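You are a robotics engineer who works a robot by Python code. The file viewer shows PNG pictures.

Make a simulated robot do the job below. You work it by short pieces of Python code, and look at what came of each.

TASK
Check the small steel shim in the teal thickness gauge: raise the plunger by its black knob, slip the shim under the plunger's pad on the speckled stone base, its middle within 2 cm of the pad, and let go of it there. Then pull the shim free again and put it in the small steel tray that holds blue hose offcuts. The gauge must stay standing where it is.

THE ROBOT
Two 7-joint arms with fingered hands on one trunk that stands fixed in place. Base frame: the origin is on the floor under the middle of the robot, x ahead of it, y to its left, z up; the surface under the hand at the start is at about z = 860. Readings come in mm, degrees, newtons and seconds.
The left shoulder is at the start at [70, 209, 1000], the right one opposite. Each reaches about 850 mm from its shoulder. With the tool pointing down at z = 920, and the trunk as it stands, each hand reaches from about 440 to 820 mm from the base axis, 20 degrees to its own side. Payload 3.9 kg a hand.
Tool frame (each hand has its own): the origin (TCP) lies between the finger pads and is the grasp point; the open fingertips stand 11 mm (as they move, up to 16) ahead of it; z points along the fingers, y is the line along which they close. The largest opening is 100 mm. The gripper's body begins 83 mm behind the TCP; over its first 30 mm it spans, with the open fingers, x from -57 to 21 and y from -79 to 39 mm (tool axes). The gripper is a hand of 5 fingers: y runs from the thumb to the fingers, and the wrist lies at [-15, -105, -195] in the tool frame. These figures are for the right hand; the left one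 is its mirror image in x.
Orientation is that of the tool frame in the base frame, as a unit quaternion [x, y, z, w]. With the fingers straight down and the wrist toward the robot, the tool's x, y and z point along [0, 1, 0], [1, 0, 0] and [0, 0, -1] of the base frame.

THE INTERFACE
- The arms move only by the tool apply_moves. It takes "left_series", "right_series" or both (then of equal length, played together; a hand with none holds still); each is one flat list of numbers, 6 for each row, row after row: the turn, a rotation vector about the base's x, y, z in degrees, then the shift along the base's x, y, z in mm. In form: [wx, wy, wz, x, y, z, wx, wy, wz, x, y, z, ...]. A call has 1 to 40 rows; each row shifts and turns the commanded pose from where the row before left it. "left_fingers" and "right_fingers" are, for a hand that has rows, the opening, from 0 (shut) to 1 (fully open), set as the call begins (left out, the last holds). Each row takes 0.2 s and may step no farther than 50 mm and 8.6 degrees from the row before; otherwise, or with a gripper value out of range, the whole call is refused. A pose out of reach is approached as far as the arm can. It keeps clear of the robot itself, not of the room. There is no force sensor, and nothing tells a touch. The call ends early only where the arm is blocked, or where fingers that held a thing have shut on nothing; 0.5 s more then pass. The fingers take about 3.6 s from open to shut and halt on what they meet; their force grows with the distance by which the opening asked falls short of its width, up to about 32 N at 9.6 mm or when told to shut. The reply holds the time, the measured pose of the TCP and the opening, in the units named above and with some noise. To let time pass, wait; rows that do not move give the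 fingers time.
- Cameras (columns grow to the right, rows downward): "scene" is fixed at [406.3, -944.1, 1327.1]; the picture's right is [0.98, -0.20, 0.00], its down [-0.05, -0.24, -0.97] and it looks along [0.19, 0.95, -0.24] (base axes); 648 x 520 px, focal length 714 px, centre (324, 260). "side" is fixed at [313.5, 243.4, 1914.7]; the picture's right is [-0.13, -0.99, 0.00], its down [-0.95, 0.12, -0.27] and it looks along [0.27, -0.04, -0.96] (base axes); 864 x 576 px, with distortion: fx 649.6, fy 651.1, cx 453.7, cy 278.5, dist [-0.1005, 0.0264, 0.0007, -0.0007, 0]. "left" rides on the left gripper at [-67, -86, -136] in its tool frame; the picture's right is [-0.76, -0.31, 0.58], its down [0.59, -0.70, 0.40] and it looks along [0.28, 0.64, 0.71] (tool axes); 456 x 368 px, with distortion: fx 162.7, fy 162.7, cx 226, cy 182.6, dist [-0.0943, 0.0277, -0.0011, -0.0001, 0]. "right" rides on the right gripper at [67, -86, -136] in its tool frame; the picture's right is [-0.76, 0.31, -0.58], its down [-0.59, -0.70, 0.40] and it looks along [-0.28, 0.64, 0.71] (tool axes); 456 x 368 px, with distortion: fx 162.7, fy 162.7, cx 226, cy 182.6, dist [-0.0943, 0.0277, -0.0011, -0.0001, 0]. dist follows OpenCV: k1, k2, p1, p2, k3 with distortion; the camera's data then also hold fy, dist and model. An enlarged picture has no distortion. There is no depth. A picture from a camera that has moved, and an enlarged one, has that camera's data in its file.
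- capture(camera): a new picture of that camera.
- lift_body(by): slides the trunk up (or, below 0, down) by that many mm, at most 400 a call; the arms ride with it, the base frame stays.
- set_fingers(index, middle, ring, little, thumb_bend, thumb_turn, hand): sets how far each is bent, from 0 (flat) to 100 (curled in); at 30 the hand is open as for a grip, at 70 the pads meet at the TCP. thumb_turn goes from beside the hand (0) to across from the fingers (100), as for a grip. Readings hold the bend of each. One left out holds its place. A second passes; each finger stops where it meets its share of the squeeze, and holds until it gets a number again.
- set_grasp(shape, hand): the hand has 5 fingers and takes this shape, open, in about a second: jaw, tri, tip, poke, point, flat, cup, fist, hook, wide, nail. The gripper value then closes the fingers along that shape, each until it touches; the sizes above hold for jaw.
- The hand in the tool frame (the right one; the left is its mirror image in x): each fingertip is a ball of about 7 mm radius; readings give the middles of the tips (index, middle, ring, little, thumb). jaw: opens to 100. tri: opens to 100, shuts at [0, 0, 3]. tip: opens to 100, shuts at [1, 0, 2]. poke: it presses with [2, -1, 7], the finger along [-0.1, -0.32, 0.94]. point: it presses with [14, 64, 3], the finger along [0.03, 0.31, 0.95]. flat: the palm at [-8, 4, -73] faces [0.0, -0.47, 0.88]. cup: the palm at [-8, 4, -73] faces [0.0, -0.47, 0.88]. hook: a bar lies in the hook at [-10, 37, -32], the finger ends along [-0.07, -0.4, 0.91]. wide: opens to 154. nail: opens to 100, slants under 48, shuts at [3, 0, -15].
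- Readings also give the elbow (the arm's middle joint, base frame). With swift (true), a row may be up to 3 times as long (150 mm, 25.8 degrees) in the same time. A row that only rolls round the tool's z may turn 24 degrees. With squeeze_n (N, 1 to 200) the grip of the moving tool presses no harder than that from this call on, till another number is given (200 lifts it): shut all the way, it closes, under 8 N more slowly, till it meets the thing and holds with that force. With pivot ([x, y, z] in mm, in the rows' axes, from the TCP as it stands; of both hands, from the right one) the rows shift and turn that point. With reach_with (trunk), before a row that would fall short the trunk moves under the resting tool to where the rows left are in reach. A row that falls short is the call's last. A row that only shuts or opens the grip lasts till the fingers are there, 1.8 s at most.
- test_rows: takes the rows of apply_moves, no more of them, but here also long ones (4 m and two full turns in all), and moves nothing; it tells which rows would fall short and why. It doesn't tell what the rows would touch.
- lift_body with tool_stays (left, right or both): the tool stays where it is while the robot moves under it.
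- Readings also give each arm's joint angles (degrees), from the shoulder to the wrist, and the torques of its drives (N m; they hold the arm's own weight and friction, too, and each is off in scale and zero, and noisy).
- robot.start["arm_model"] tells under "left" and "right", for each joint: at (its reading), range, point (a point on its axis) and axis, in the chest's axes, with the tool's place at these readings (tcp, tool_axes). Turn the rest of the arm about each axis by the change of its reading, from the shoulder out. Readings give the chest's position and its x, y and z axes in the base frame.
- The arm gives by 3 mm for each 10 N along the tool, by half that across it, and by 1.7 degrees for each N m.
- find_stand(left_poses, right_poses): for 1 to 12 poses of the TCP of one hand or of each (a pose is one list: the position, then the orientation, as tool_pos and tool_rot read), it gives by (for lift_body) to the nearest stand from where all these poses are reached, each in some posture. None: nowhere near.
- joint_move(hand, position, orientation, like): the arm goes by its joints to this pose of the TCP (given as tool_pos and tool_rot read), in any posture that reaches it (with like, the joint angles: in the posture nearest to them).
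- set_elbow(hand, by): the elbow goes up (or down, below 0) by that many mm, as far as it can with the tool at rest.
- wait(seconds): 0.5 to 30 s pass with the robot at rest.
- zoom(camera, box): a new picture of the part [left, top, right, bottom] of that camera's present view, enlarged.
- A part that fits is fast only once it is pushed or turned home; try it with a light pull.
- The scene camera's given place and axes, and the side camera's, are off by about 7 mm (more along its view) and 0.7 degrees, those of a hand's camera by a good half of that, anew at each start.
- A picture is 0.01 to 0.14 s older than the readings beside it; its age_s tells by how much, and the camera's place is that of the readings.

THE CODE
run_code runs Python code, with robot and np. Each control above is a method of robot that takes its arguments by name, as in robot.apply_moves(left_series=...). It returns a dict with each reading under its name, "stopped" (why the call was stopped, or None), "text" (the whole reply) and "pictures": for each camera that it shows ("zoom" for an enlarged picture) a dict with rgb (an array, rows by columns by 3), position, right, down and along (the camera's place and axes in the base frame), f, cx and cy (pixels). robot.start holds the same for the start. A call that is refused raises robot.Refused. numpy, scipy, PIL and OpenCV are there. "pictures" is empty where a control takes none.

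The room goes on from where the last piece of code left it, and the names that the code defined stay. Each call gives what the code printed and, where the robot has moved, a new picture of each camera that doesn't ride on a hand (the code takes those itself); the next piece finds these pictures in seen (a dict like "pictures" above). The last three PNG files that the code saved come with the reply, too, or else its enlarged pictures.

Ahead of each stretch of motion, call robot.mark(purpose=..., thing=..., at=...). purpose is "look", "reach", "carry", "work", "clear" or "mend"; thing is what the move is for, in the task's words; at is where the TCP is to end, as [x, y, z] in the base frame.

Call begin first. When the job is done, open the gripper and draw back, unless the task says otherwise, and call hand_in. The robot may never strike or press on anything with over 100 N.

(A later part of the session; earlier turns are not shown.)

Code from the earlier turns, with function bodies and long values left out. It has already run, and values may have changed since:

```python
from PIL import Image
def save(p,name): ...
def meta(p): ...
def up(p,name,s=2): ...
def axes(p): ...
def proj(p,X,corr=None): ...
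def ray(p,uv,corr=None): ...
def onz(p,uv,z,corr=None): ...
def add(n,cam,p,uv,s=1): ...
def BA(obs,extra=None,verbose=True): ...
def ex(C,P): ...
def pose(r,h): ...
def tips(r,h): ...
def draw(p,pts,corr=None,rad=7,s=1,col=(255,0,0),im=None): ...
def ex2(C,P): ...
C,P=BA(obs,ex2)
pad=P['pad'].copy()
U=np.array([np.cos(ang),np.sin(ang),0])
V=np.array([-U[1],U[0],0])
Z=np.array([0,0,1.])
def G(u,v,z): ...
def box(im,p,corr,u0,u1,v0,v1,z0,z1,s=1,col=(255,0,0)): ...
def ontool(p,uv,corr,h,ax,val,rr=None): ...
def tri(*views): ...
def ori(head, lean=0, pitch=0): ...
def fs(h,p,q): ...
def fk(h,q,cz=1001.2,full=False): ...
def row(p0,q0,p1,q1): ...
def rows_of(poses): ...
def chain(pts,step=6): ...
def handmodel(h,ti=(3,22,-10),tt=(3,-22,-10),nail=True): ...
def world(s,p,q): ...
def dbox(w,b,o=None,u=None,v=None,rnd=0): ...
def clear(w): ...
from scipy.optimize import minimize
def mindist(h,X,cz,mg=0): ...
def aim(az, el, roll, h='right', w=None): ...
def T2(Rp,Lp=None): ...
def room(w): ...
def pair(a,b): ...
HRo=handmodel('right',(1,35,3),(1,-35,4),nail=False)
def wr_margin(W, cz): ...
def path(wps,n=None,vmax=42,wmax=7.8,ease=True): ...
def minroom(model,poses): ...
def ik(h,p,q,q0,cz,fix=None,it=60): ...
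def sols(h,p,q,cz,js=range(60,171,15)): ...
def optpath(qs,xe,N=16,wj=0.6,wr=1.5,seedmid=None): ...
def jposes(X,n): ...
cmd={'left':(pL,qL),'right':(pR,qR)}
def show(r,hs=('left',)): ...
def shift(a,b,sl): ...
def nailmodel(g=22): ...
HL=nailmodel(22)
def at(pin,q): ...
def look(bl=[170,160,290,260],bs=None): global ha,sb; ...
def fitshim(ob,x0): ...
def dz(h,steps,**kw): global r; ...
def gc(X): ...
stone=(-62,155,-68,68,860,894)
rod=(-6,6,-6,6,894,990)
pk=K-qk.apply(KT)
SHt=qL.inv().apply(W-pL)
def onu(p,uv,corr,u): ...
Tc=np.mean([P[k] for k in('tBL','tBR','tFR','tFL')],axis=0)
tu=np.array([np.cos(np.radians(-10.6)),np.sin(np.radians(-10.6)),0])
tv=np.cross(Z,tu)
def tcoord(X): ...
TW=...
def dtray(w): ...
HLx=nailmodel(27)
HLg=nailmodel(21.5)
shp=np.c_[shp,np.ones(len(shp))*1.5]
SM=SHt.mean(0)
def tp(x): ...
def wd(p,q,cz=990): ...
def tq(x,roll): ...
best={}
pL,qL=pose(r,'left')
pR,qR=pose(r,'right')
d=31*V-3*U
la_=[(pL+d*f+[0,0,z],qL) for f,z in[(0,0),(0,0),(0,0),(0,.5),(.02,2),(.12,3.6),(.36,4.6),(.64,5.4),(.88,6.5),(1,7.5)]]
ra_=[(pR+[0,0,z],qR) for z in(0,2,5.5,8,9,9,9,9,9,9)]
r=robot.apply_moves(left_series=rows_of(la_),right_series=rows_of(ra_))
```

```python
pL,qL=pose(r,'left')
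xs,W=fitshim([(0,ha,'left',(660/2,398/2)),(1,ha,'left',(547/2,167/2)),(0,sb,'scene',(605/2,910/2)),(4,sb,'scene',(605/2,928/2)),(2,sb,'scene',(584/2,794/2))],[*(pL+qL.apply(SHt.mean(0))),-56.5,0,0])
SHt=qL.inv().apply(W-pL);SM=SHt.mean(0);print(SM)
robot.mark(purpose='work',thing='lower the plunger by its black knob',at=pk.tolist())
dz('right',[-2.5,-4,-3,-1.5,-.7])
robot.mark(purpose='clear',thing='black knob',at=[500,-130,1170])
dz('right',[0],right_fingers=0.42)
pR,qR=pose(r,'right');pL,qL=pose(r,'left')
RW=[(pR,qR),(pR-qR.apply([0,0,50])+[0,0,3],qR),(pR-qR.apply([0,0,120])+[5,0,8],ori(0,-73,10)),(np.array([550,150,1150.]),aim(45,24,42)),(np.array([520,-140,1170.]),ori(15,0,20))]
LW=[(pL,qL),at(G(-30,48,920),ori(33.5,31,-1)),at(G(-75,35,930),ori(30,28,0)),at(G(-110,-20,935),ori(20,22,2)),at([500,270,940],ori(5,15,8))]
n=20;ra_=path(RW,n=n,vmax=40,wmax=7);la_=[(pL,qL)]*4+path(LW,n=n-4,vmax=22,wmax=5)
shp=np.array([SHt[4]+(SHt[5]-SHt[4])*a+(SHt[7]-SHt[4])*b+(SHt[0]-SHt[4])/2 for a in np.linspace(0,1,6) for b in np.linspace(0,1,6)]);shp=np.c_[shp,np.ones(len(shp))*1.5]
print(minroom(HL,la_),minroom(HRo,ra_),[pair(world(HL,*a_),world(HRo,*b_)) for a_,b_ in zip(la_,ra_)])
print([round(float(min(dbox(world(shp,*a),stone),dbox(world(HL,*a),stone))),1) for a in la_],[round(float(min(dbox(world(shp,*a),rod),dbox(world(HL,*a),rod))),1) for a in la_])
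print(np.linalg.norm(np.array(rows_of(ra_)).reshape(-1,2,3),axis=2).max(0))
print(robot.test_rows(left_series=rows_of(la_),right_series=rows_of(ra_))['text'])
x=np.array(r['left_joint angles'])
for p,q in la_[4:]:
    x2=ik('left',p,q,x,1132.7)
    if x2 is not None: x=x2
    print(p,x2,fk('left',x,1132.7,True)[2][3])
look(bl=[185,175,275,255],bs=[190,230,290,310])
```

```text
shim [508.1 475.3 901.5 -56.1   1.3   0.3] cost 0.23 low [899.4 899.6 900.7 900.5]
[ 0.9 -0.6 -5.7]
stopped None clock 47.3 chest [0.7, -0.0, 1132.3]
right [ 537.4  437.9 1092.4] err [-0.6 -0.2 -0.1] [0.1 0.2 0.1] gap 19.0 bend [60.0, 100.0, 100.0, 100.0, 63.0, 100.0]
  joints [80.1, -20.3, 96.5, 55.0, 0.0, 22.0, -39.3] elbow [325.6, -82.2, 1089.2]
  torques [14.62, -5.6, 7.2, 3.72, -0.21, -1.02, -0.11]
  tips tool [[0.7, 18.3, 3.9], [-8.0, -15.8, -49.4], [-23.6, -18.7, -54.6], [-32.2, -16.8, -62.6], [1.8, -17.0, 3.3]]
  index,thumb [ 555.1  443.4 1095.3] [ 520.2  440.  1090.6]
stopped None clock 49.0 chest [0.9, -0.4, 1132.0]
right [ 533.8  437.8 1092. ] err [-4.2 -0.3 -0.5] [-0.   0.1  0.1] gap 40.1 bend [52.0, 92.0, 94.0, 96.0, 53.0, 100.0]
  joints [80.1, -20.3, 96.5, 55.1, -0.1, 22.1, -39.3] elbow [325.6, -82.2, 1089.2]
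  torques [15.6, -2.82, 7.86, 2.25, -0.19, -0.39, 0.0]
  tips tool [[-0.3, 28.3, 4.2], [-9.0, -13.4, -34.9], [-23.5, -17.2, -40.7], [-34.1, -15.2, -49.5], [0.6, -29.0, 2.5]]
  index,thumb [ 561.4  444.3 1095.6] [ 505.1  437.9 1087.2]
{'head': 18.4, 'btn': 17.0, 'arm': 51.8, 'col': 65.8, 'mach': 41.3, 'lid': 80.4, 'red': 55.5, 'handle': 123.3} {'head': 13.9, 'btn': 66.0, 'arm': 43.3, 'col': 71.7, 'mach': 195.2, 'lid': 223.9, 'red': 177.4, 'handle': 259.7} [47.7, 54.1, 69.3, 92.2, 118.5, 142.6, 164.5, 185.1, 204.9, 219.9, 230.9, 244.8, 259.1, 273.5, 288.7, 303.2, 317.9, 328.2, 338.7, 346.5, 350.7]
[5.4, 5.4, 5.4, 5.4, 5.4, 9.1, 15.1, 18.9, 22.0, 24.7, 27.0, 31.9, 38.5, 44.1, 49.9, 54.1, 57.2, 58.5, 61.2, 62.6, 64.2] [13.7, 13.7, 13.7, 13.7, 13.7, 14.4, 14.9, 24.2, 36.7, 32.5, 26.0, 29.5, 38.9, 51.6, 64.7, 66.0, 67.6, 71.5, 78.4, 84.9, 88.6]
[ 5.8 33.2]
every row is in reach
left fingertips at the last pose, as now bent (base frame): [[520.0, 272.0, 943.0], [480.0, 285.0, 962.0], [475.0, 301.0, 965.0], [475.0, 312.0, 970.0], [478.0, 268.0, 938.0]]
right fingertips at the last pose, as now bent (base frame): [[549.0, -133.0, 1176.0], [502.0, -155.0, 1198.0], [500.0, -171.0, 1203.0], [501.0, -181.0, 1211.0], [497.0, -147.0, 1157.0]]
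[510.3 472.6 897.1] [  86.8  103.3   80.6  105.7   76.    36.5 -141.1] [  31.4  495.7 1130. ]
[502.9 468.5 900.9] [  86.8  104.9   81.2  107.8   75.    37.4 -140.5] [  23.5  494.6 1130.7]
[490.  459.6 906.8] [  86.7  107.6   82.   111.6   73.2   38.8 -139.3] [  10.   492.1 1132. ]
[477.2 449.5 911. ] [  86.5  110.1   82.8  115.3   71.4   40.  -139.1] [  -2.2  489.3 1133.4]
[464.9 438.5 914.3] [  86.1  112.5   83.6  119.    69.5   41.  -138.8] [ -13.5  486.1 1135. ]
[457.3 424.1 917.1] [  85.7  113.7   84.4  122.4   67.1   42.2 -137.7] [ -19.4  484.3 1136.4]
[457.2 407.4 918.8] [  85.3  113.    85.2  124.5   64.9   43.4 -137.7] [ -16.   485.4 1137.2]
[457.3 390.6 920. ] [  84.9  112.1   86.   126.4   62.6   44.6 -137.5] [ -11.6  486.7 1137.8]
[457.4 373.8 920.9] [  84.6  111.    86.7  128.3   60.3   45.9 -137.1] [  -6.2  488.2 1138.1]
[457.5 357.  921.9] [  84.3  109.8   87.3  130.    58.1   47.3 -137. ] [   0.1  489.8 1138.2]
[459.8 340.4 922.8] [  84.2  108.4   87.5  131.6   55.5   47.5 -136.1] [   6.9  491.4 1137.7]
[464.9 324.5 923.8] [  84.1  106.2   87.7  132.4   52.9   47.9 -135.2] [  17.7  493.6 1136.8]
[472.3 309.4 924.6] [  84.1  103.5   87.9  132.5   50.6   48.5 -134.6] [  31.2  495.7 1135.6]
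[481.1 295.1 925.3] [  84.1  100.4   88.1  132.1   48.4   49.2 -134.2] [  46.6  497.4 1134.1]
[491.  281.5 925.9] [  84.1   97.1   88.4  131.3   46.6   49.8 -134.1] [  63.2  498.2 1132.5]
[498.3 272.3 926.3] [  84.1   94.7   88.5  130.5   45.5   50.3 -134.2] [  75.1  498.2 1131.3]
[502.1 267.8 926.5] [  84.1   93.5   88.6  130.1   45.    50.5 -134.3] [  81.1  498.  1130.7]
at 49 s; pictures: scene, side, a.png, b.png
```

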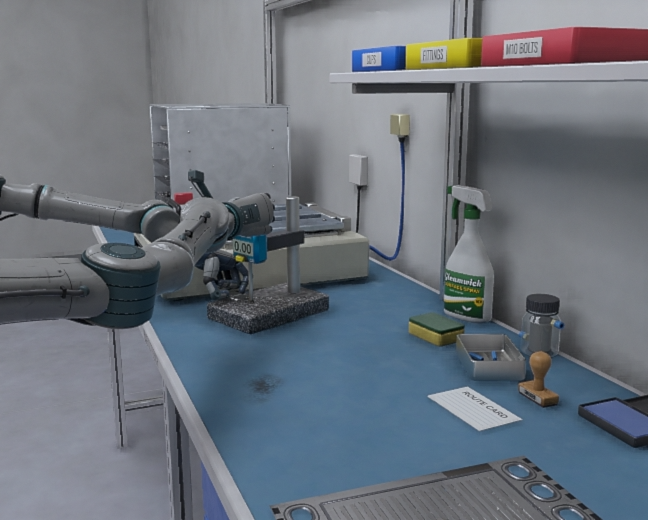

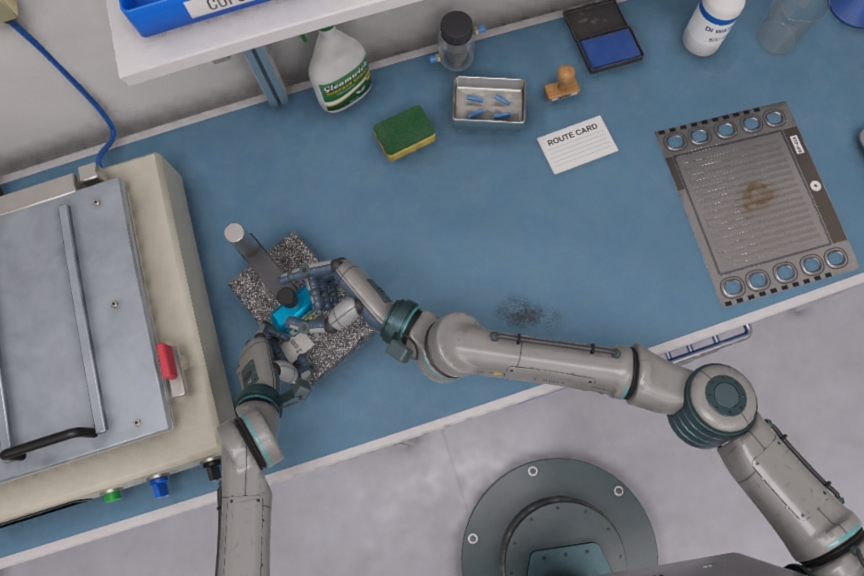

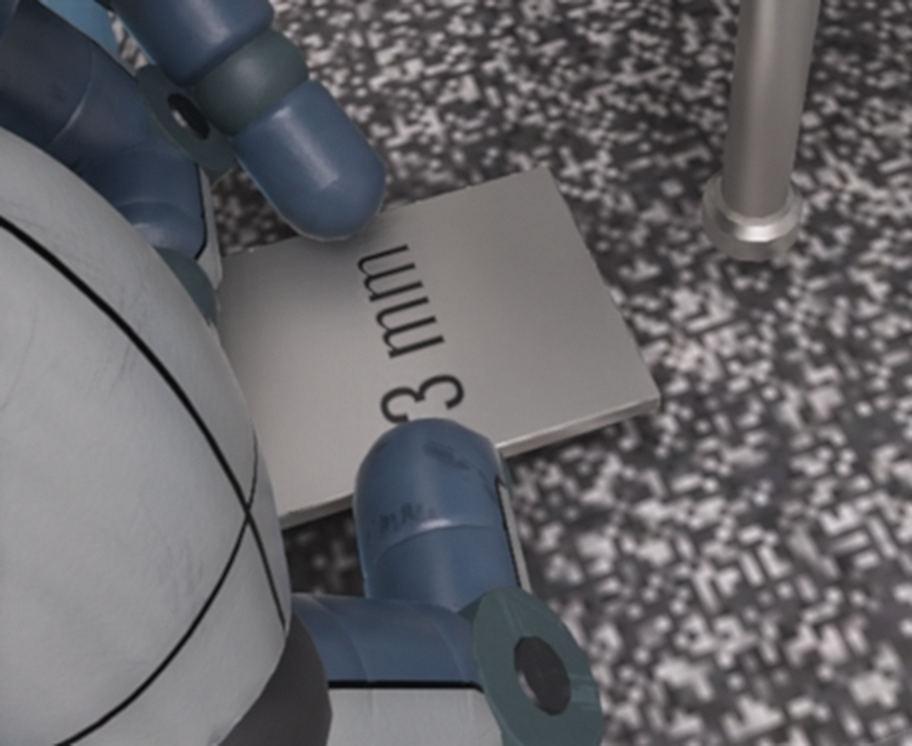

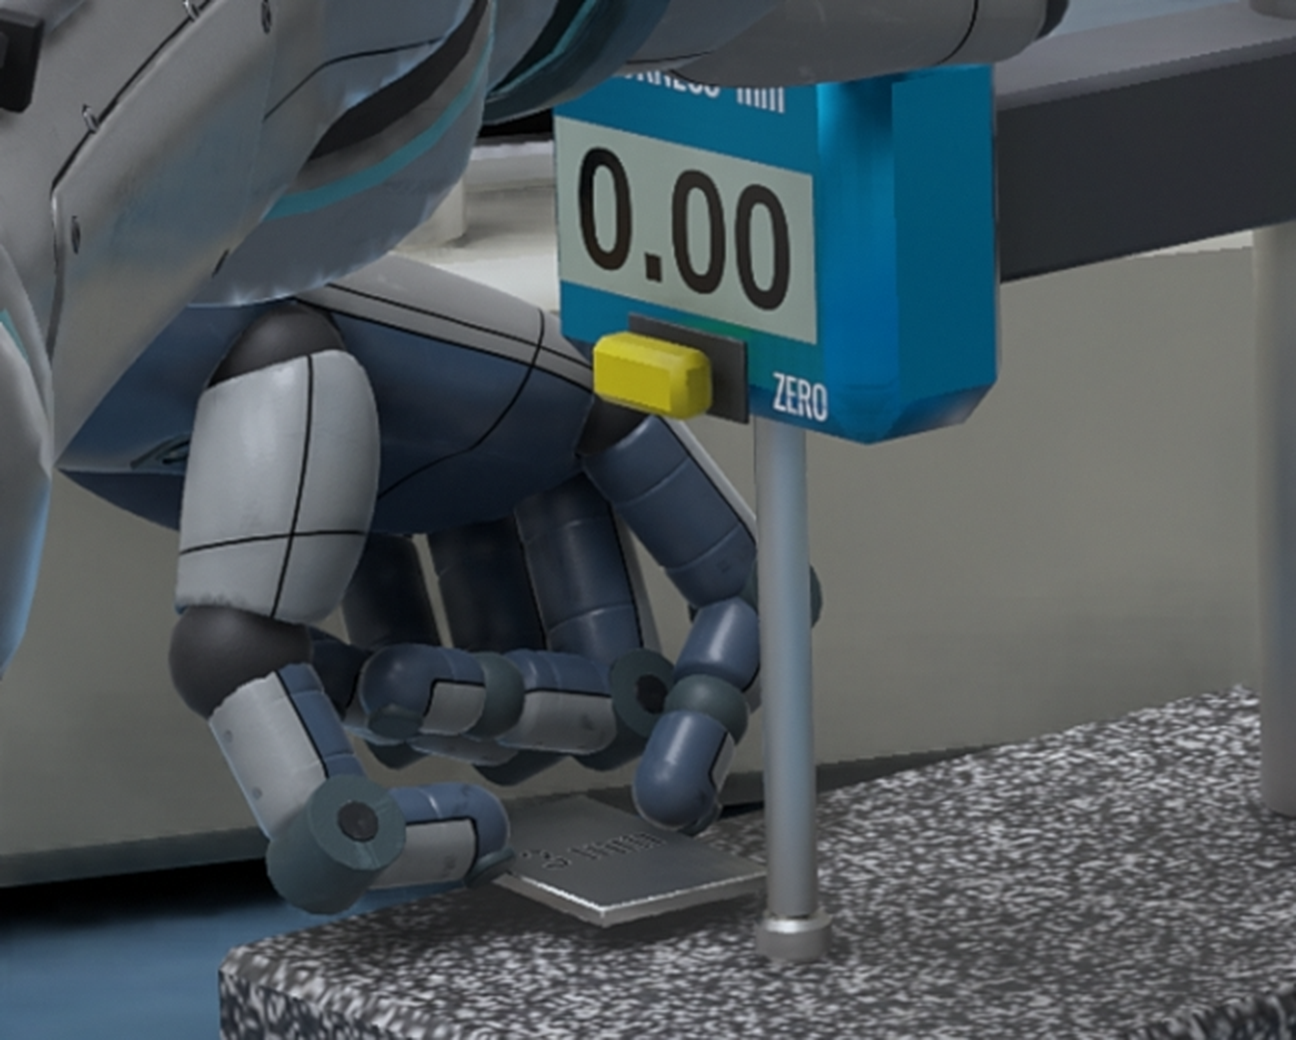

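```python
LW=[(pL,qL),at(G(-35,48,920),ori(33.5,31,-1)),at(G(-85,35,930),ori(30,28,0)),at(G(-118,-25,935),ori(18,22,2)),at([530,250,942],ori(3,14,10))]
n=21;ra_=path(RW,n=n,vmax=40,wmax=7);la_=[(pL,qL)]*3+path(LW,n=n-3,vmax=22,wmax=5)
mr=minroom(HL,la_);print(mr,min(pair(world(HL,*a_),world(HRo,*b_)) for a_,b_ in zip(la_,ra_)))
t=robot.test_rows(left_series=rows_of(la_),right_series=rows_of(ra_))['text'];print(t[:60])
if t.startswith('every') and min(mr.values())>15:
    robot.mark(purpose='carry',thing='small steel shim',at=la_[-1][0].tolist())
    r=robot.apply_moves(left_series=rows_of(la_),right_series=rows_of(ra_),right_fingers=1);cmd['left']=la_[-1];cmd['right']=ra_[-1];show(r,('left','right'))
    look(bl=[185,175,275,255])
    ht=robot.capture(camera='left')['pictures']['left'];up(ht,'c.png')
```

```text
{'head': 22.2, 'btn': 23.8, 'arm': 52.2, 'col': 65.8, 'mach': 41.3, 'lid': 80.4, 'red': 55.5, 'handle': 123.3} 47.7
every row is in reach
left fingertips at the last pose, as n
stopped None clock 53.7 chest [0.2, -0.1, 1132.2]
left [532.7 248.  927.7] err [ 0.2  0.  -0.8] [0.  0.1 0.2] gap 27.3 bend [71.0, 97.0, 98.0, 100.0, 47.0, 100.0]
  joints [84.2, 86.3, 89.4, 126.0, 41.6, 51.5, -132.6] elbow [115.6, 496.1, 1126.4]
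  torques [11.45, 1.18, 10.02, 0.41, -0.51, -0.54, 0.09]
  tips tool [[-3.4, 21.4, -14.0], [7.6, -15.4, -42.1], [22.7, -18.5, -48.5], [32.2, -16.8, -57.8], [-1.5, -21.7, -14.7]]
  index,thumb [551.3 249.1 945.6] [508.7 248.8 938.4]
right [ 523.7 -139.9 1170.3] err [3.7 0.1 0.3] [0.1 0.  0.5] gap 99.6 bend [31.0, 91.0, 93.0, 96.0, 28.0, 98.0]
  joints [148.8, 64.1, 61.3, 123.3, 65.2, 66.1, -148.3] elbow [163.2, -456.2, 1251.6]
  torques [10.37, -6.23, 8.01, -4.65, -0.37, -0.61, 0.04]
  tips tool [[-0.3, 54.9, -0.8], [-8.6, -11.9, -31.5], [-24.3, -15.9, -40.7], [-34.1, -15.2, -49.5], [0.9, -58.3, 3.3]]
  index,thumb [ 573.2 -126.5 1189.8] [ 471.7 -153.4 1147.3]
at 54 s; pictures: scene, side, a.png, b.png, c.png
```

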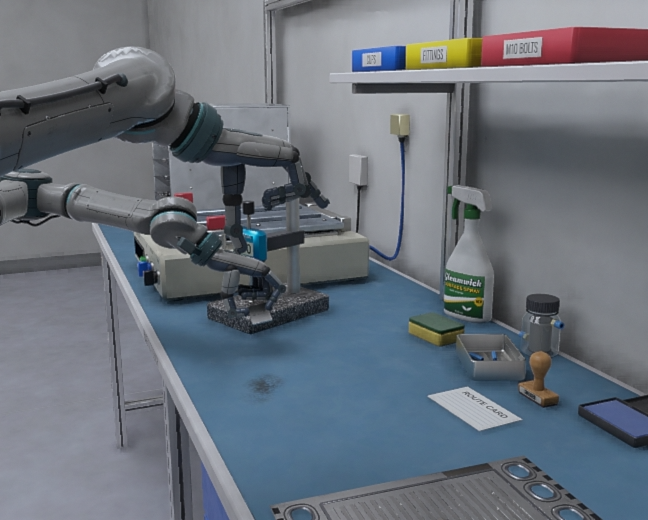

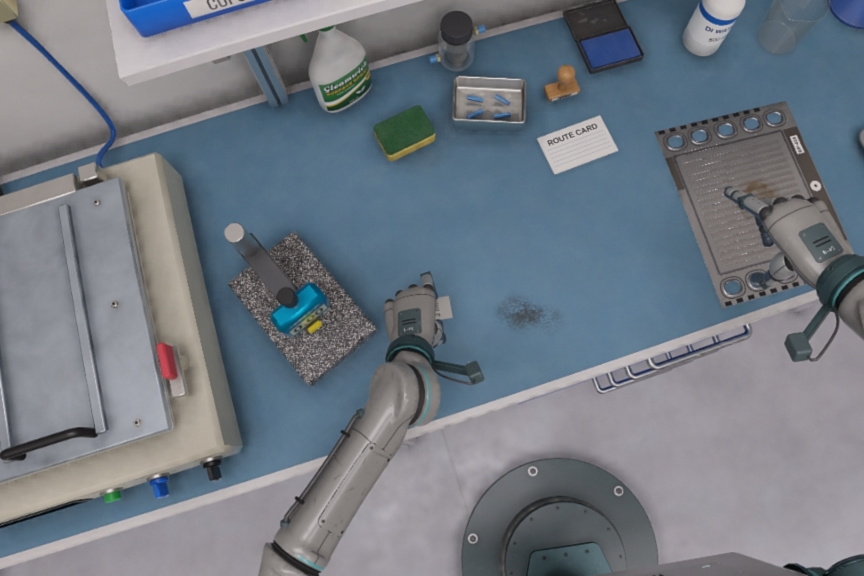

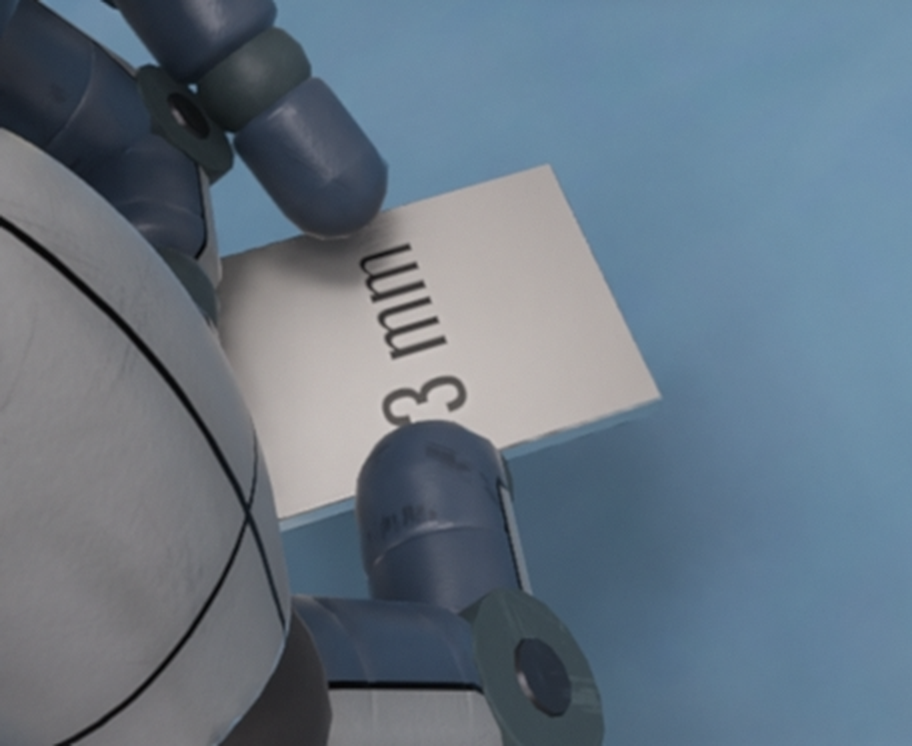

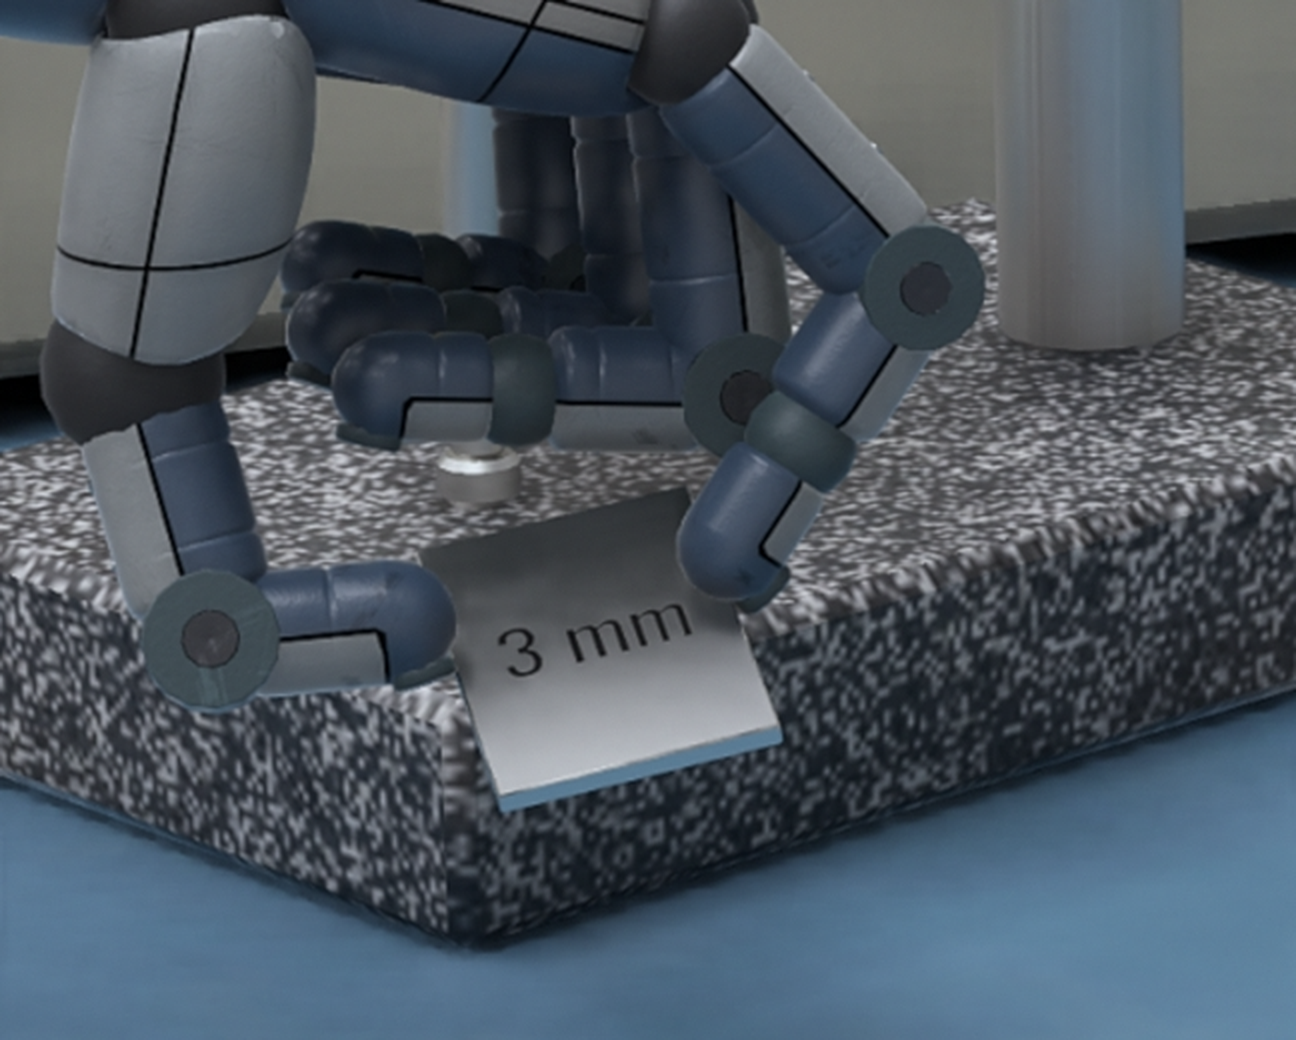

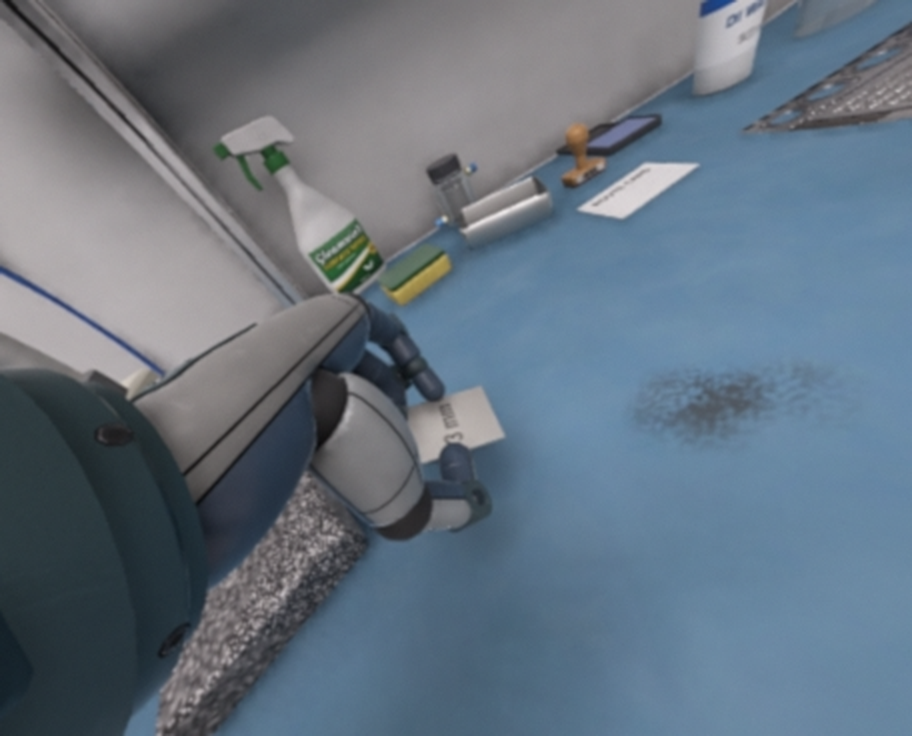

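```python
for n_,uv,x in[('tIP',(210,640),-7.5),('iPIP',(925,287),-12),('tMCP',(135,385),-9)]: print(n_,ontool(sb,np.array(uv)/2,C['scene'],'left',0,x))
robot.mark(purpose='carry',thing='small steel shim to the steel tray',at=[890,105,910])
r=robot.lift_body(by=-135,tool_stays='both');show(r,('left','right'))
pL,qL=pose(r,'left');pR,qR=pose(r,'right');cz=r['chest position'][2];qs=np.array(r['left_joint angles'])
look(bl=[185,175,275,255])
def solve(roll,reach=625,umin=-16,clr=4,vr=12):
    f=lambda x:tq(x,roll)
    cons=[{'type':'ineq','fun':lambda x:reach-wd(*f(x),cz)},{'type':'ineq','fun':lambda x:np.array([dbox(world(m,*f(x)),b,Tc,tu,tv)-(clr if i<5 else 10) for m in(HLx,HLg) for i,b in enumerate(TW)]+[dbox(world(shp,*f(x)),b,Tc,tu,tv)-(8 if i<4 else 0) for i,b in enumerate(TW[:5])])},
      {'type':'ineq','fun':lambda x:np.r_[x[0]-umin,vr-x[1],vr+x[1]]}]
    o=minimize(lambda x:x[2],[-10,3,925,-7,15],constraints=cons,method='SLSQP',options={'maxiter':150});p,q=f(o.x)
    print(roll,o.success,o.x,'corners',tcoord(p+q.apply(SHt[4:])).round(0).tolist(),'normal',q.apply((SHt[0]-SHt[4])/3).round(2).tolist());return p,q
for roll in(0,20,30,50,60,70,78): best[roll]=solve(roll)
```

```text
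tIP [ -7.5 -45.5 -19.5]
iPIP [-12.   48.4 -40.5]
tMCP [ -9.  -47.2 -51.8]
stopped None clock 56.4 chest [-0.7, 1.2, 996.9]
left [532.4 247.8 928.1] err [-0.1 -0.2 -0.4] [0.  0.1 0.2] gap 26.3 bend [71.0, 97.0, 98.0, 100.0, 47.0, 100.0]
  joints [95.3, 84.0, 101.8, 123.5, 55.5, 72.1, -149.2] elbow [130.0, 491.6, 1008.1]
  torques [11.83, -0.57, 9.6, -1.98, -0.48, -0.67, 0.05]
  tips tool [[-3.3, 20.7, -12.3], [8.6, -14.9, -40.8], [22.7, -18.5, -48.5], [32.2, -16.8, -57.8], [-2.9, -21.9, -14.9]]
  index,thumb [550.6 248.6 944.2] [508.2 247.2 939.3]
right [ 523.5 -138.8 1171.7] err [3.5 1.2 1.7] [0.2 0.  0.4] gap 99.6 bend [31.0, 91.0, 93.0, 96.0, 28.0, 98.0]
  joints [153.9, 53.1, 69.9, 102.7, 78.9, 77.9, -165.1] elbow [165.0, -422.7, 1164.5]
  torques [9.41, -4.95, 6.68, -4.93, -0.39, -0.84, 0.09]
  tips tool [[-0.3, 54.9, -0.8], [-8.6, -11.9, -31.5], [-24.3, -15.9, -40.7], [-34.1, -15.2, -49.5], [0.9, -58.3, 3.3]]
  index,thumb [ 573.1 -125.5 1191.2] [ 471.5 -152.1 1148.7]
0 True [-16. -12. 922.  -9.  23.] corners [[-18.0, -31.0, 899.0], [8.0, -30.0, 921.0], [-12.0, 9.0, 943.0], [-38.0, 8.0, 921.0]] normal [-0.59, -0.5, 0.63]
20 True [-16.  -12.  921.   -5.9  23. ] corners [[-20.0, -23.0, 894.0], [6.0, -30.0, 914.0], [-10.0, 1.0, 947.0], [-37.0, 9.0, 927.0]] normal [-0.66, -0.62, 0.43]
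30 True [-16.  -12.  919.5  -4.4  22.8] corners [[-21.0, -18.0, 891.0], [5.0, -30.0, 909.0], [-10.0, -3.0, 947.0], [-36.0, 8.0, 929.0]] normal [-0.69, -0.65, 0.31]
50 True [-16.  -12.  915.1  -4.3  22.7] corners [[-22.0, -8.0, 886.0], [3.0, -28.0, 899.0], [-8.0, -13.0, 944.0], [-33.0, 7.0, 931.0]] normal [-0.78, -0.61, 0.09]
60 True [-16.  -12.  912.1  -4.6  22.7] corners [[-22.0, -3.0, 884.0], [1.0, -27.0, 893.0], [-8.0, -19.0, 940.0], [-31.0, 5.0, 931.0]] normal [-0.83, -0.56, -0.01]
70 True [-16.  -12.  908.7  -5.7  22.8] corners [[-21.0, 2.0, 883.0], [-0.0, -25.0, 887.0], [-8.0, -24.0, 935.0], [-29.0, 3.0, 931.0]] normal [-0.87, -0.48, -0.11]
78 True [-16.  -12.  905.8  -7.   22.7] corners [[-20.0, 5.0, 882.0], [-1.0, -23.0, 882.0], [-9.0, -27.0, 930.0], [-28.0, 1.0, 930.0]] normal [-0.9, -0.39, -0.18]
at 56 s; pictures: scene, side, a.png, b.png
```

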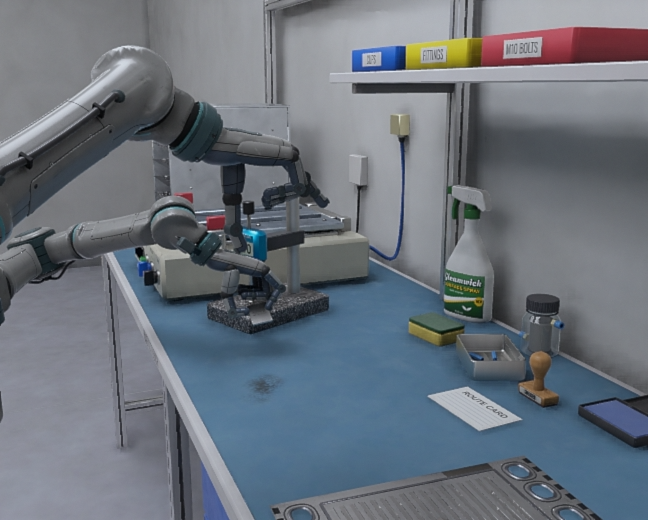

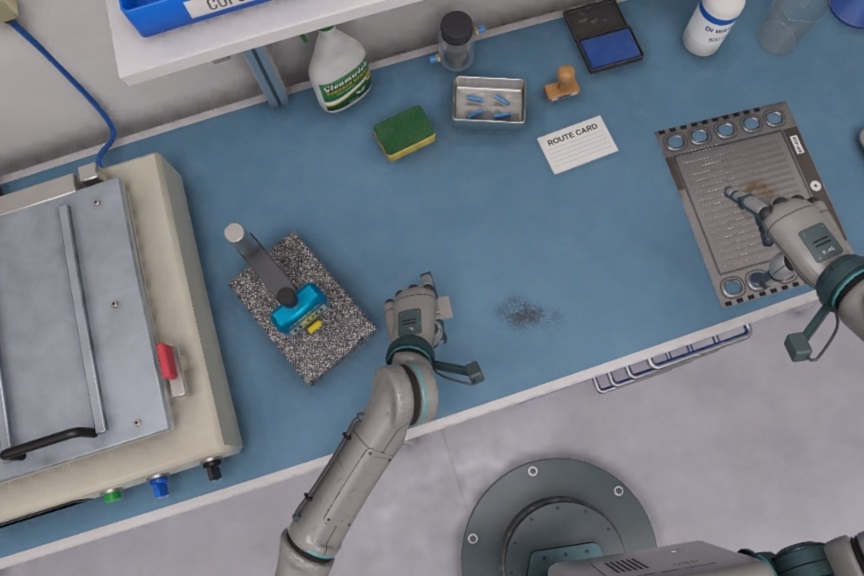

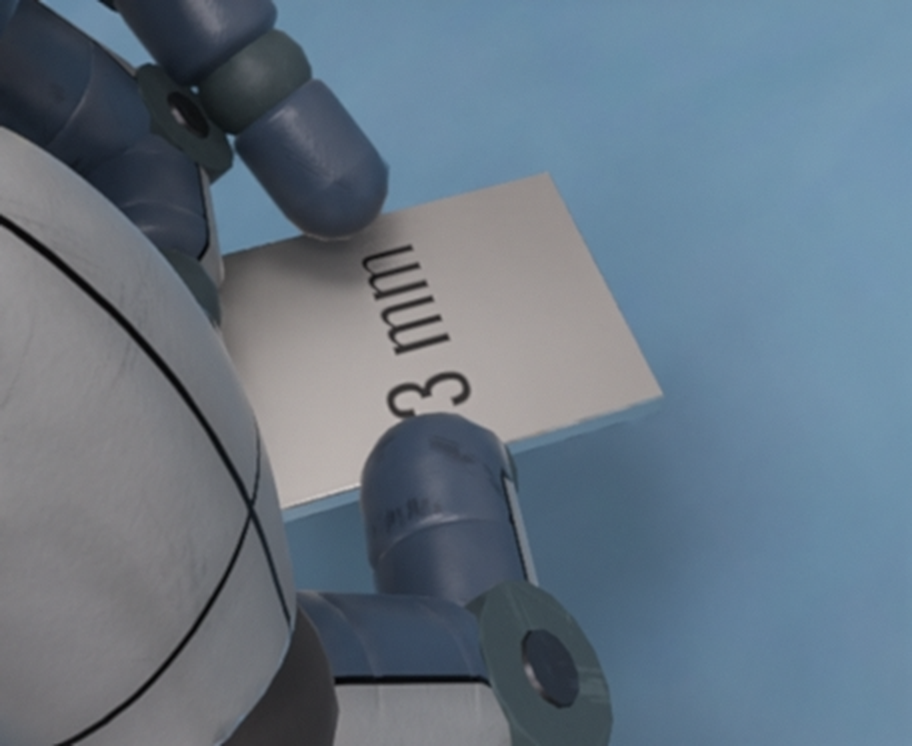

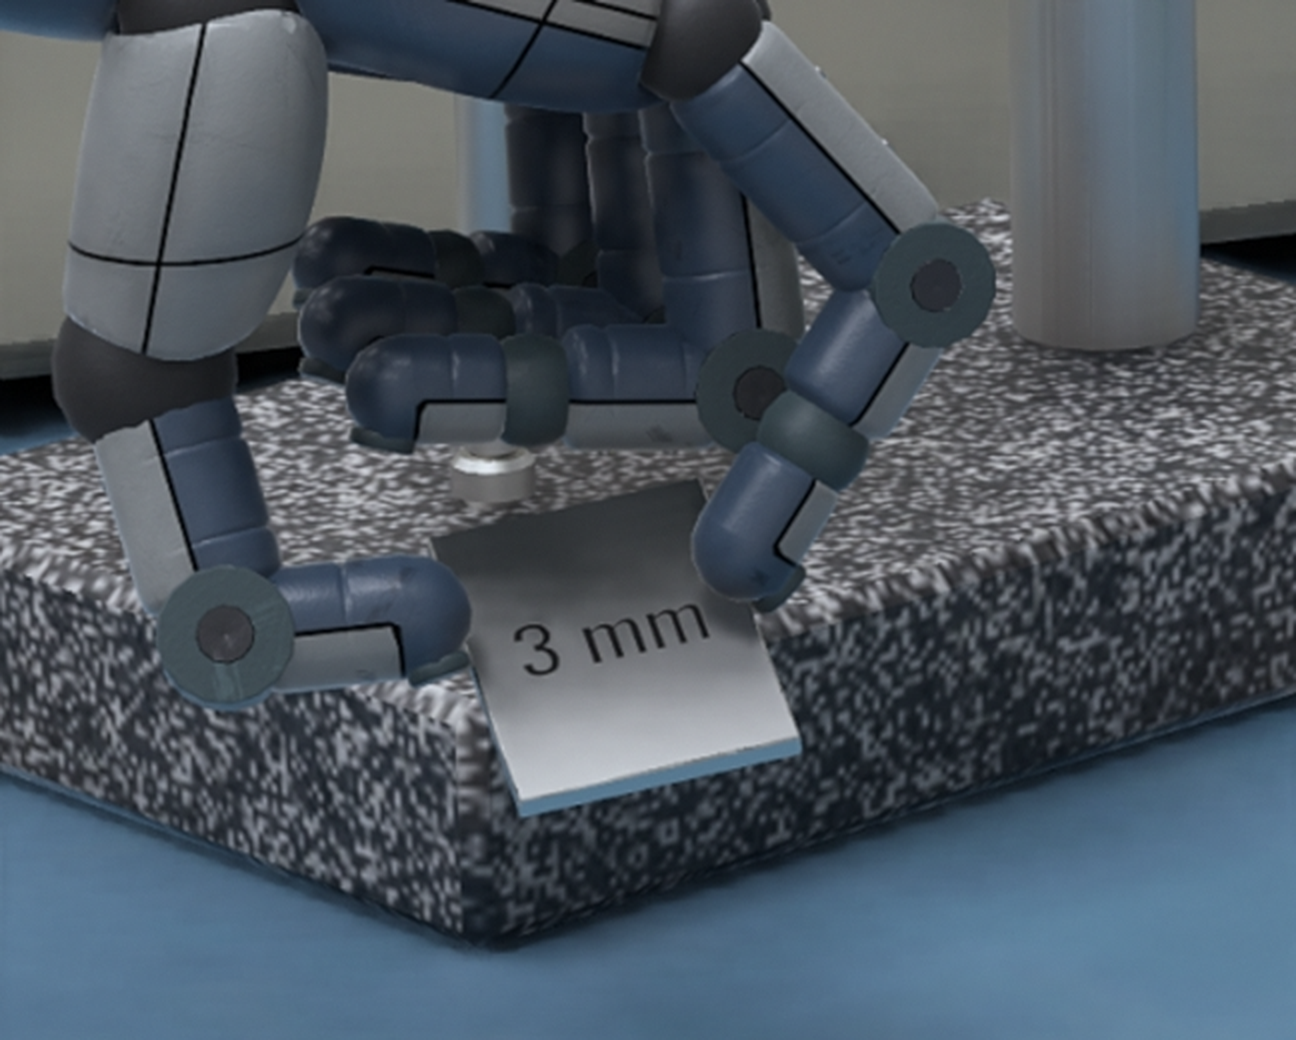

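```python
xs,W=fitshim([(0,ha,'left',(662/2,393/2)),(1,ha,'left',(547/2,173/2)),(0,sb,'scene',(519/2,799/2)),(1,sb,'scene',(799/2,737/2)),(2,sb,'scene',(698/2,479/2)),(3,sb,'scene',(431/2,538/2))],[*(pL+qL.apply(SM)),-87,20,10])
SHt=qL.inv().apply(W-pL);SM=SHt.mean(0);print(SM)
shp=np.array([SHt[4]+(SHt[5]-SHt[4])*a+(SHt[7]-SHt[4])*b+(SHt[0]-SHt[4])/2 for a in np.linspace(0,1,6) for b in np.linspace(0,1,6)]);shp=np.c_[shp,np.ones(len(shp))*1.5]
def extra(g): return np.array(chain([(-9,-47-(g-21.5)*.4,-52,12),(0,-g-24,-17.5,10.5),(-1,-g,-14,8)]))
HLx=np.r_[nailmodel(27),extra(27)];HLg=np.r_[nailmodel(21.5),extra(21.5)]
for roll in(0,10,18): best[roll]=solve(roll,reach=624,umin=-13,vr=8)
prel,qrel=best[18]
LW=[(pL,qL),(np.array([660,185,938.]),aim(-4,32,2,'left')),(prel+[-90,15,24],aim(-6,22,14,'left')),(prel+[-3,0,18],qrel)]
la_=path(LW,vmax=24,wmax=4);print(len(la_),prel,[round(float(min(dtray(world(shp,*a)),dtray(world(HLg,*a)))),1) for a in la_],min(minroom(HLg,la_).values()))
x=qs.copy()
for p,q in la_+[(prel,qrel)]:
    x2=ik('left',p,q,x,cz)
    if x2 is not None: x=x2
    print(p,x2,fk('left',x,cz,True)[2][3])
print(robot.test_rows(left_series=rows_of(la_+[(prel,qrel)]))['text'])
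```

```text
shim [532.4 249.6 934.4 -81.9  23.    8.3] cost 0.12 low [921.2 925.7 944.8 940.3]
[ 0.3  1.2 -6.4]
0 True [-13.   -8.  928.4  -8.3  20.6] corners [[-14.0, -27.0, 905.0], [13.0, -23.0, 927.0], [-11.0, 13.0, 950.0], [-37.0, 9.0, 928.0]] normal [-0.53, -0.58, 0.61]
10 True [-13.   -8.  928.1  -6.9  20.6] corners [[-14.0, -23.0, 902.0], [12.0, -24.0, 924.0], [-10.0, 9.0, 953.0], [-37.0, 10.0, 931.0]] normal [-0.57, -0.65, 0.5]
18 True [-13.   -8.  927.2  -5.7  20.6] corners [[-15.0, -19.0, 900.0], [12.0, -24.0, 921.0], [-10.0, 5.0, 954.0], [-36.0, 10.0, 933.0]] normal [-0.6, -0.69, 0.41]
20 [894.5 104.  921.9] [61.0, 61.0, 61.0, 60.9, 60.8, 60.7, 60.7, 60.4, 60.2, 60.4, 60.7, 61.0, 61.1, 60.9, 60.3, 48.4, 33.0, 24.0, 25.9, 20.9] 78.3
[532.4 247.8 928.1] [  95.2   84.1  101.7  123.5   55.4   71.9 -149. ] [ 127.2  492.2 1008.1]
[542.1 242.8 929. ] [  95.    82.2  101.4  123.    52.4   71.6 -147.7] [ 136.6  490.1 1008.7]
[560.1 233.7 930.5] [  94.8   78.7  100.7  121.9   46.8   71.2 -145.7] [ 153.9  485.4 1009.5]
[578.4 224.6 932.1] [  94.6   75.1   99.9  120.5   41.2   70.8 -143.8] [ 171.1  479.5 1010.1]
[597.  215.4 933.5] [  94.4   71.4   98.9  118.7   35.7   70.5 -142.2] [ 188.2  472.4 1010.6]
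[615.9 206.2 935. ] [  94.1   67.8   97.9  116.6   30.3   70.2 -140.8] [ 205.   464.2 1010.8]
[635.1 196.9 936.3] [  93.9   64.1   96.9  114.1   25.    69.8 -139.5] [ 221.4  454.8 1010.7]
[654.6 187.6 937.6] [  93.5   60.3   95.9  111.3   19.9   69.2 -138.4] [ 237.3  444.3 1010.3]
[675.  177.6 939. ] [  93.1   56.6   95.3  107.4   17.3   67.4 -138.2] [ 252.3  432.8 1009.6]
[695.4 167.  940.5] [  92.7   52.8   95.   103.    15.9   65.1 -138.4] [ 266.6  420.4 1008.9]
[715.6 156.2 942. ] [  92.3   49.1   94.8   98.4   14.7   62.6 -138.7] [ 280.2  406.9 1008. ]
[736.1 145.7 943.4] [  91.9   45.3   94.7   93.4   13.7   59.8 -139. ] [ 293.   392.5 1006.8]
[756.8 135.9 944.6] [  91.5   41.4   94.7   88.    13.    56.5 -139.4] [ 304.9  377.1 1005.3]
[778.1 127.2 945.4] [  91.    37.5   94.7   82.    12.5   52.8 -139.8] [ 315.8  360.7 1003.4]
[800.  120.2 945.9] [  90.4   33.5   94.9   75.4   12.4   48.3 -140.4] [ 325.9  343.2 1001.2]
[822.4 114.9 945.5] [  90.2   28.9   94.9   67.4   13.9   44.1 -141.8] [ 335.9  322.  1000.6]
[844.9 110.3 944.3] [  90.2   23.6   95.    58.1   16.4   39.4 -143.8] [ 345.3  296.9 1000.4]
[867.6 106.7 942.3] [  90.2   17.3   95.1   46.6   20.5   33.5 -147. ] [ 353.3  265.8 1000.5]
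[883.5 104.8 940.7] [  90.3   11.3   95.3   35.6   26.    28.1 -151.4] [ 357.7  236.3 1001.3]
[891.5 104.  939.9] [  90.5    7.1   95.7   27.6   31.4   24.5 -156.1] [ 358.9  214.7 1002.2]
[894.5 104.  921.9] [  88.9    5.    96.    23.8   31.3   21.6 -155.4] [359.  204.6 994.6]
every row is in reach
left fingertips at the last pose, as now bent (base frame): [[901.0, 93.0, 944.0], [857.0, 111.0, 945.0], [852.0, 125.0, 953.0], [848.0, 132.0, 963.0], [869.0, 107.0, 918.0]]
at 56 s; pictures: scene, side
```

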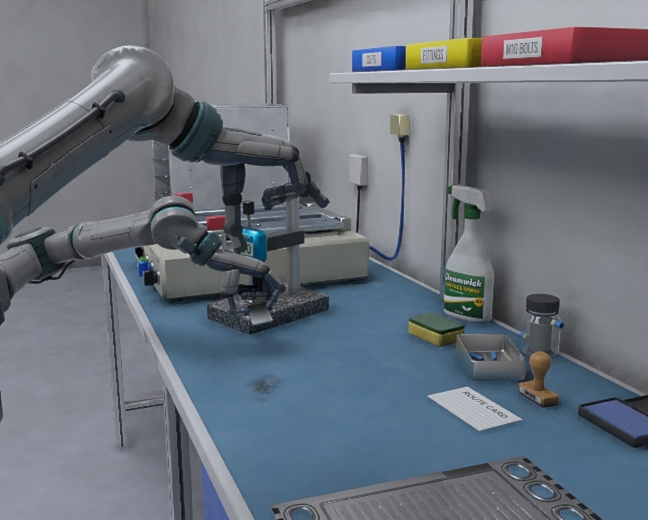

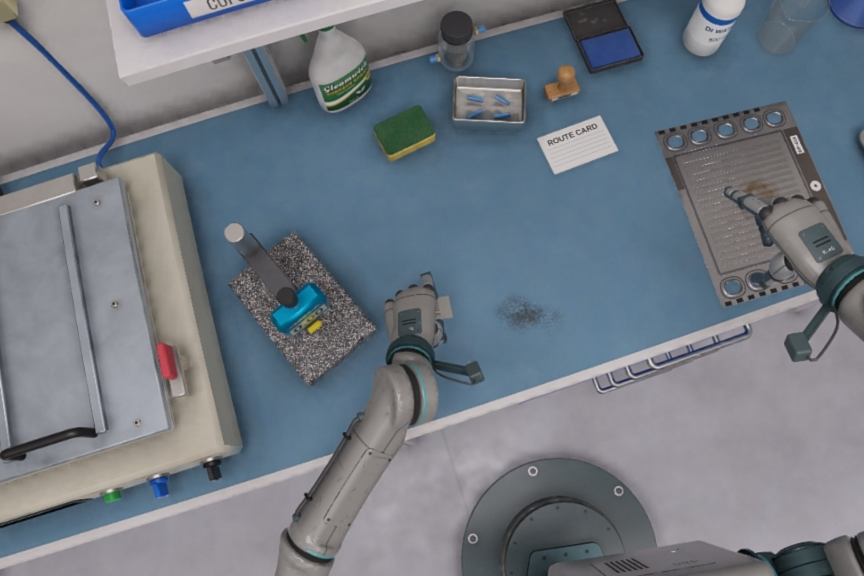

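```python
print('mPIP',ontool(sb,np.array((757,390))/2,C['scene'],'left',0,-1),'mDIP',ontool(sb,np.array((535,390))/2,C['scene'],'left',0,7))
def model2(g,opened):
    s=chain([(-12,27,-78,10),(-4,g+26.5-(g-21.5)*.5,-40,10.5),(-2.6,g,-13.8,7.5)],4)+chain([(-11,-29,-87,13),(-9,-47-(g-21.5)*.4,-52,12),(0,-g-24,-17.5,10.5)],4)+chain([(0,-g-20,-17,8),(-1.5,-g,-14,8)],4)
    s+=[np.array((1,-g+3,-7.5,4.)),np.array((-2,g-1,-7.5,4.))]
    rest=nailmodel(22);rest=rest[(rest[:,2]<-80)&(rest[:,0]!=-11)]
    tp_=[(9,-12,-32),(23.6,-17,-41),(32.5,-16,-48.6)] if opened else [(8.6,-15,-41),(22.7,-18.5,-48.5),(32,-17,-58)]
    pip=[(7,21,-32),(26,18,-35),(43,13,-44)] if opened else [(7,18,-32),(26,14,-35),(44,9,-44)]
    for k,pp,t in zip([(7,28,-76),(26,25,-78),(47,21,-79)],pip,tp_): s+=chain([(*k,9),(*pp,10.5),(*t,8.5)],4)
    return np.r_[np.array(s),rest]
HLg=model2(21.5,False);HLx=model2(26.5,True)
im=draw(sb,[pad],C['scene'],s=2)
for s in world(HLg,pL,qL)[::2]: draw(sb,s[:3],C['scene'],rad=s[3],im=im,s=2)
Image.fromarray(im).save('a.png')
for roll in(-80,-70,-60,-50,-40,-30,-15,18,60,72):
    best[roll]=solve(roll,reach=625,umin=-19,vr=25,clr=3);w=world(HLx,*best[roll]);dd=np.array([dtray(w[i:i+1]) for i in range(len(w))]);print('     tight',HLx[dd<4.5].round(0).tolist())
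```

```text
mPIP [ -1.   25.3 -32.5] mDIP [  7.   -0.4 -38.5]
-80 True [-19.  -25.  918.4  -9.6  25.2] corners [[-6.0, -50.0, 929.0], [10.0, -20.0, 924.0], [-31.0, -1.0, 905.0], [-47.0, -31.0, 910.0]] normal [-0.21, 0.34, 0.92]
     tight [[26.0, 18.0, -35.0, 10.0], [26.0, 18.0, -35.0, 10.0], [26.0, 14.0, -36.0, 10.0]]
-70 True [-19.  -25.  913.1  -9.6  25.4] corners [[-8.0, -52.0, 919.0], [10.0, -23.0, 919.0], [-29.0, 2.0, 904.0], [-47.0, -27.0, 904.0]] normal [-0.22, 0.21, 0.95]
     tight [[26.0, 18.0, -35.0, 10.0], [26.0, 18.0, -35.0, 10.0], [26.0, 14.0, -36.0, 10.0]]
-60 True [-19.  -25.  911.6  -9.3  25.6] corners [[-10.0, -53.0, 913.0], [10.0, -26.0, 917.0], [-27.0, 3.0, 907.0], [-48.0, -24.0, 903.0]] normal [-0.23, 0.07, 0.97]
     tight []
-50 True [-19.  -25.  911.1  -8.5  25.7] corners [[-12.0, -54.0, 908.0], [10.0, -29.0, 916.0], [-26.0, 4.0, 911.0], [-47.0, -21.0, 903.0]] normal [-0.25, -0.06, 0.97]
     tight []
-40 True [-19.  -25.  911.8 -14.3  25.2] corners [[-17.0, -54.0, 904.0], [9.0, -35.0, 916.0], [-20.0, 4.0, 916.0], [-46.0, -15.0, 905.0]] normal [-0.31, -0.16, 0.94]
     tight [[-1.0, -38.0, -16.0, 8.0], [-1.0, -34.0, -15.0, 8.0], [-1.0, -30.0, -15.0, 8.0], [-2.0, -26.0, -14.0, 8.0], [1.0, -24.0, -8.0, 4.0]]
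-30 True [-19.  -25.  914.  -11.9  25.7] corners [[-18.0, -52.0, 902.0], [9.0, -36.0, 917.0], [-19.0, 3.0, 923.0], [-46.0, -13.0, 909.0]] normal [-0.34, -0.29, 0.89]
     tight [[-1.0, -38.0, -16.0, 8.0], [-1.0, -34.0, -15.0, 8.0], [-1.0, -30.0, -15.0, 8.0], [-2.0, -26.0, -14.0, 8.0], [1.0, -24.0, -8.0, 4.0]]
-15 True [-19.  -25.  916.3 -10.8  25.9] corners [[-20.0, -49.0, 898.0], [7.0, -39.0, 916.0], [-17.0, 0.0, 932.0], [-44.0, -10.0, 914.0]] normal [-0.41, -0.45, 0.79]
     tight [[-1.0, -34.0, -15.0, 8.0], [-1.0, -30.0, -15.0, 8.0], [-2.0, -26.0, -14.0, 8.0], [1.0, -24.0, -8.0, 4.0]]
18 True [-19.  -25.  917.2  -7.3  26. ] corners [[-24.0, -36.0, 890.0], [4.0, -41.0, 908.0], [-13.0, -12.0, 943.0], [-41.0, -6.0, 925.0]] normal [-0.57, -0.68, 0.45]
     tight [[-1.0, -34.0, -15.0, 8.0], [-1.0, -30.0, -15.0, 8.0], [-2.0, -26.0, -14.0, 8.0]]
60 True [-19.  -25.  910.   -5.2  25.4] corners [[-25.0, -16.0, 882.0], [-1.0, -38.0, 890.0], [-11.0, -32.0, 938.0], [-35.0, -10.0, 930.0]] normal [-0.78, -0.62, -0.05]
     tight [[-1.0, -34.0, -15.0, 8.0], [-1.0, -30.0, -15.0, 8.0], [-2.0, -26.0, -14.0, 8.0]]
72 True [-19.  -25.  906.5  -8.   25.3] corners [[-24.0, -10.0, 881.0], [-2.0, -36.0, 884.0], [-12.0, -38.0, 932.0], [-33.0, -12.0, 929.0]] normal [-0.86, -0.49, -0.17]
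     tight [[-1.0, -34.0, -15.0, 8.0], [-1.0, -30.0, -15.0, 8.0], [-2.0, -26.0, -14.0, 8.0]]
at 56 s; pictures: a.png
```

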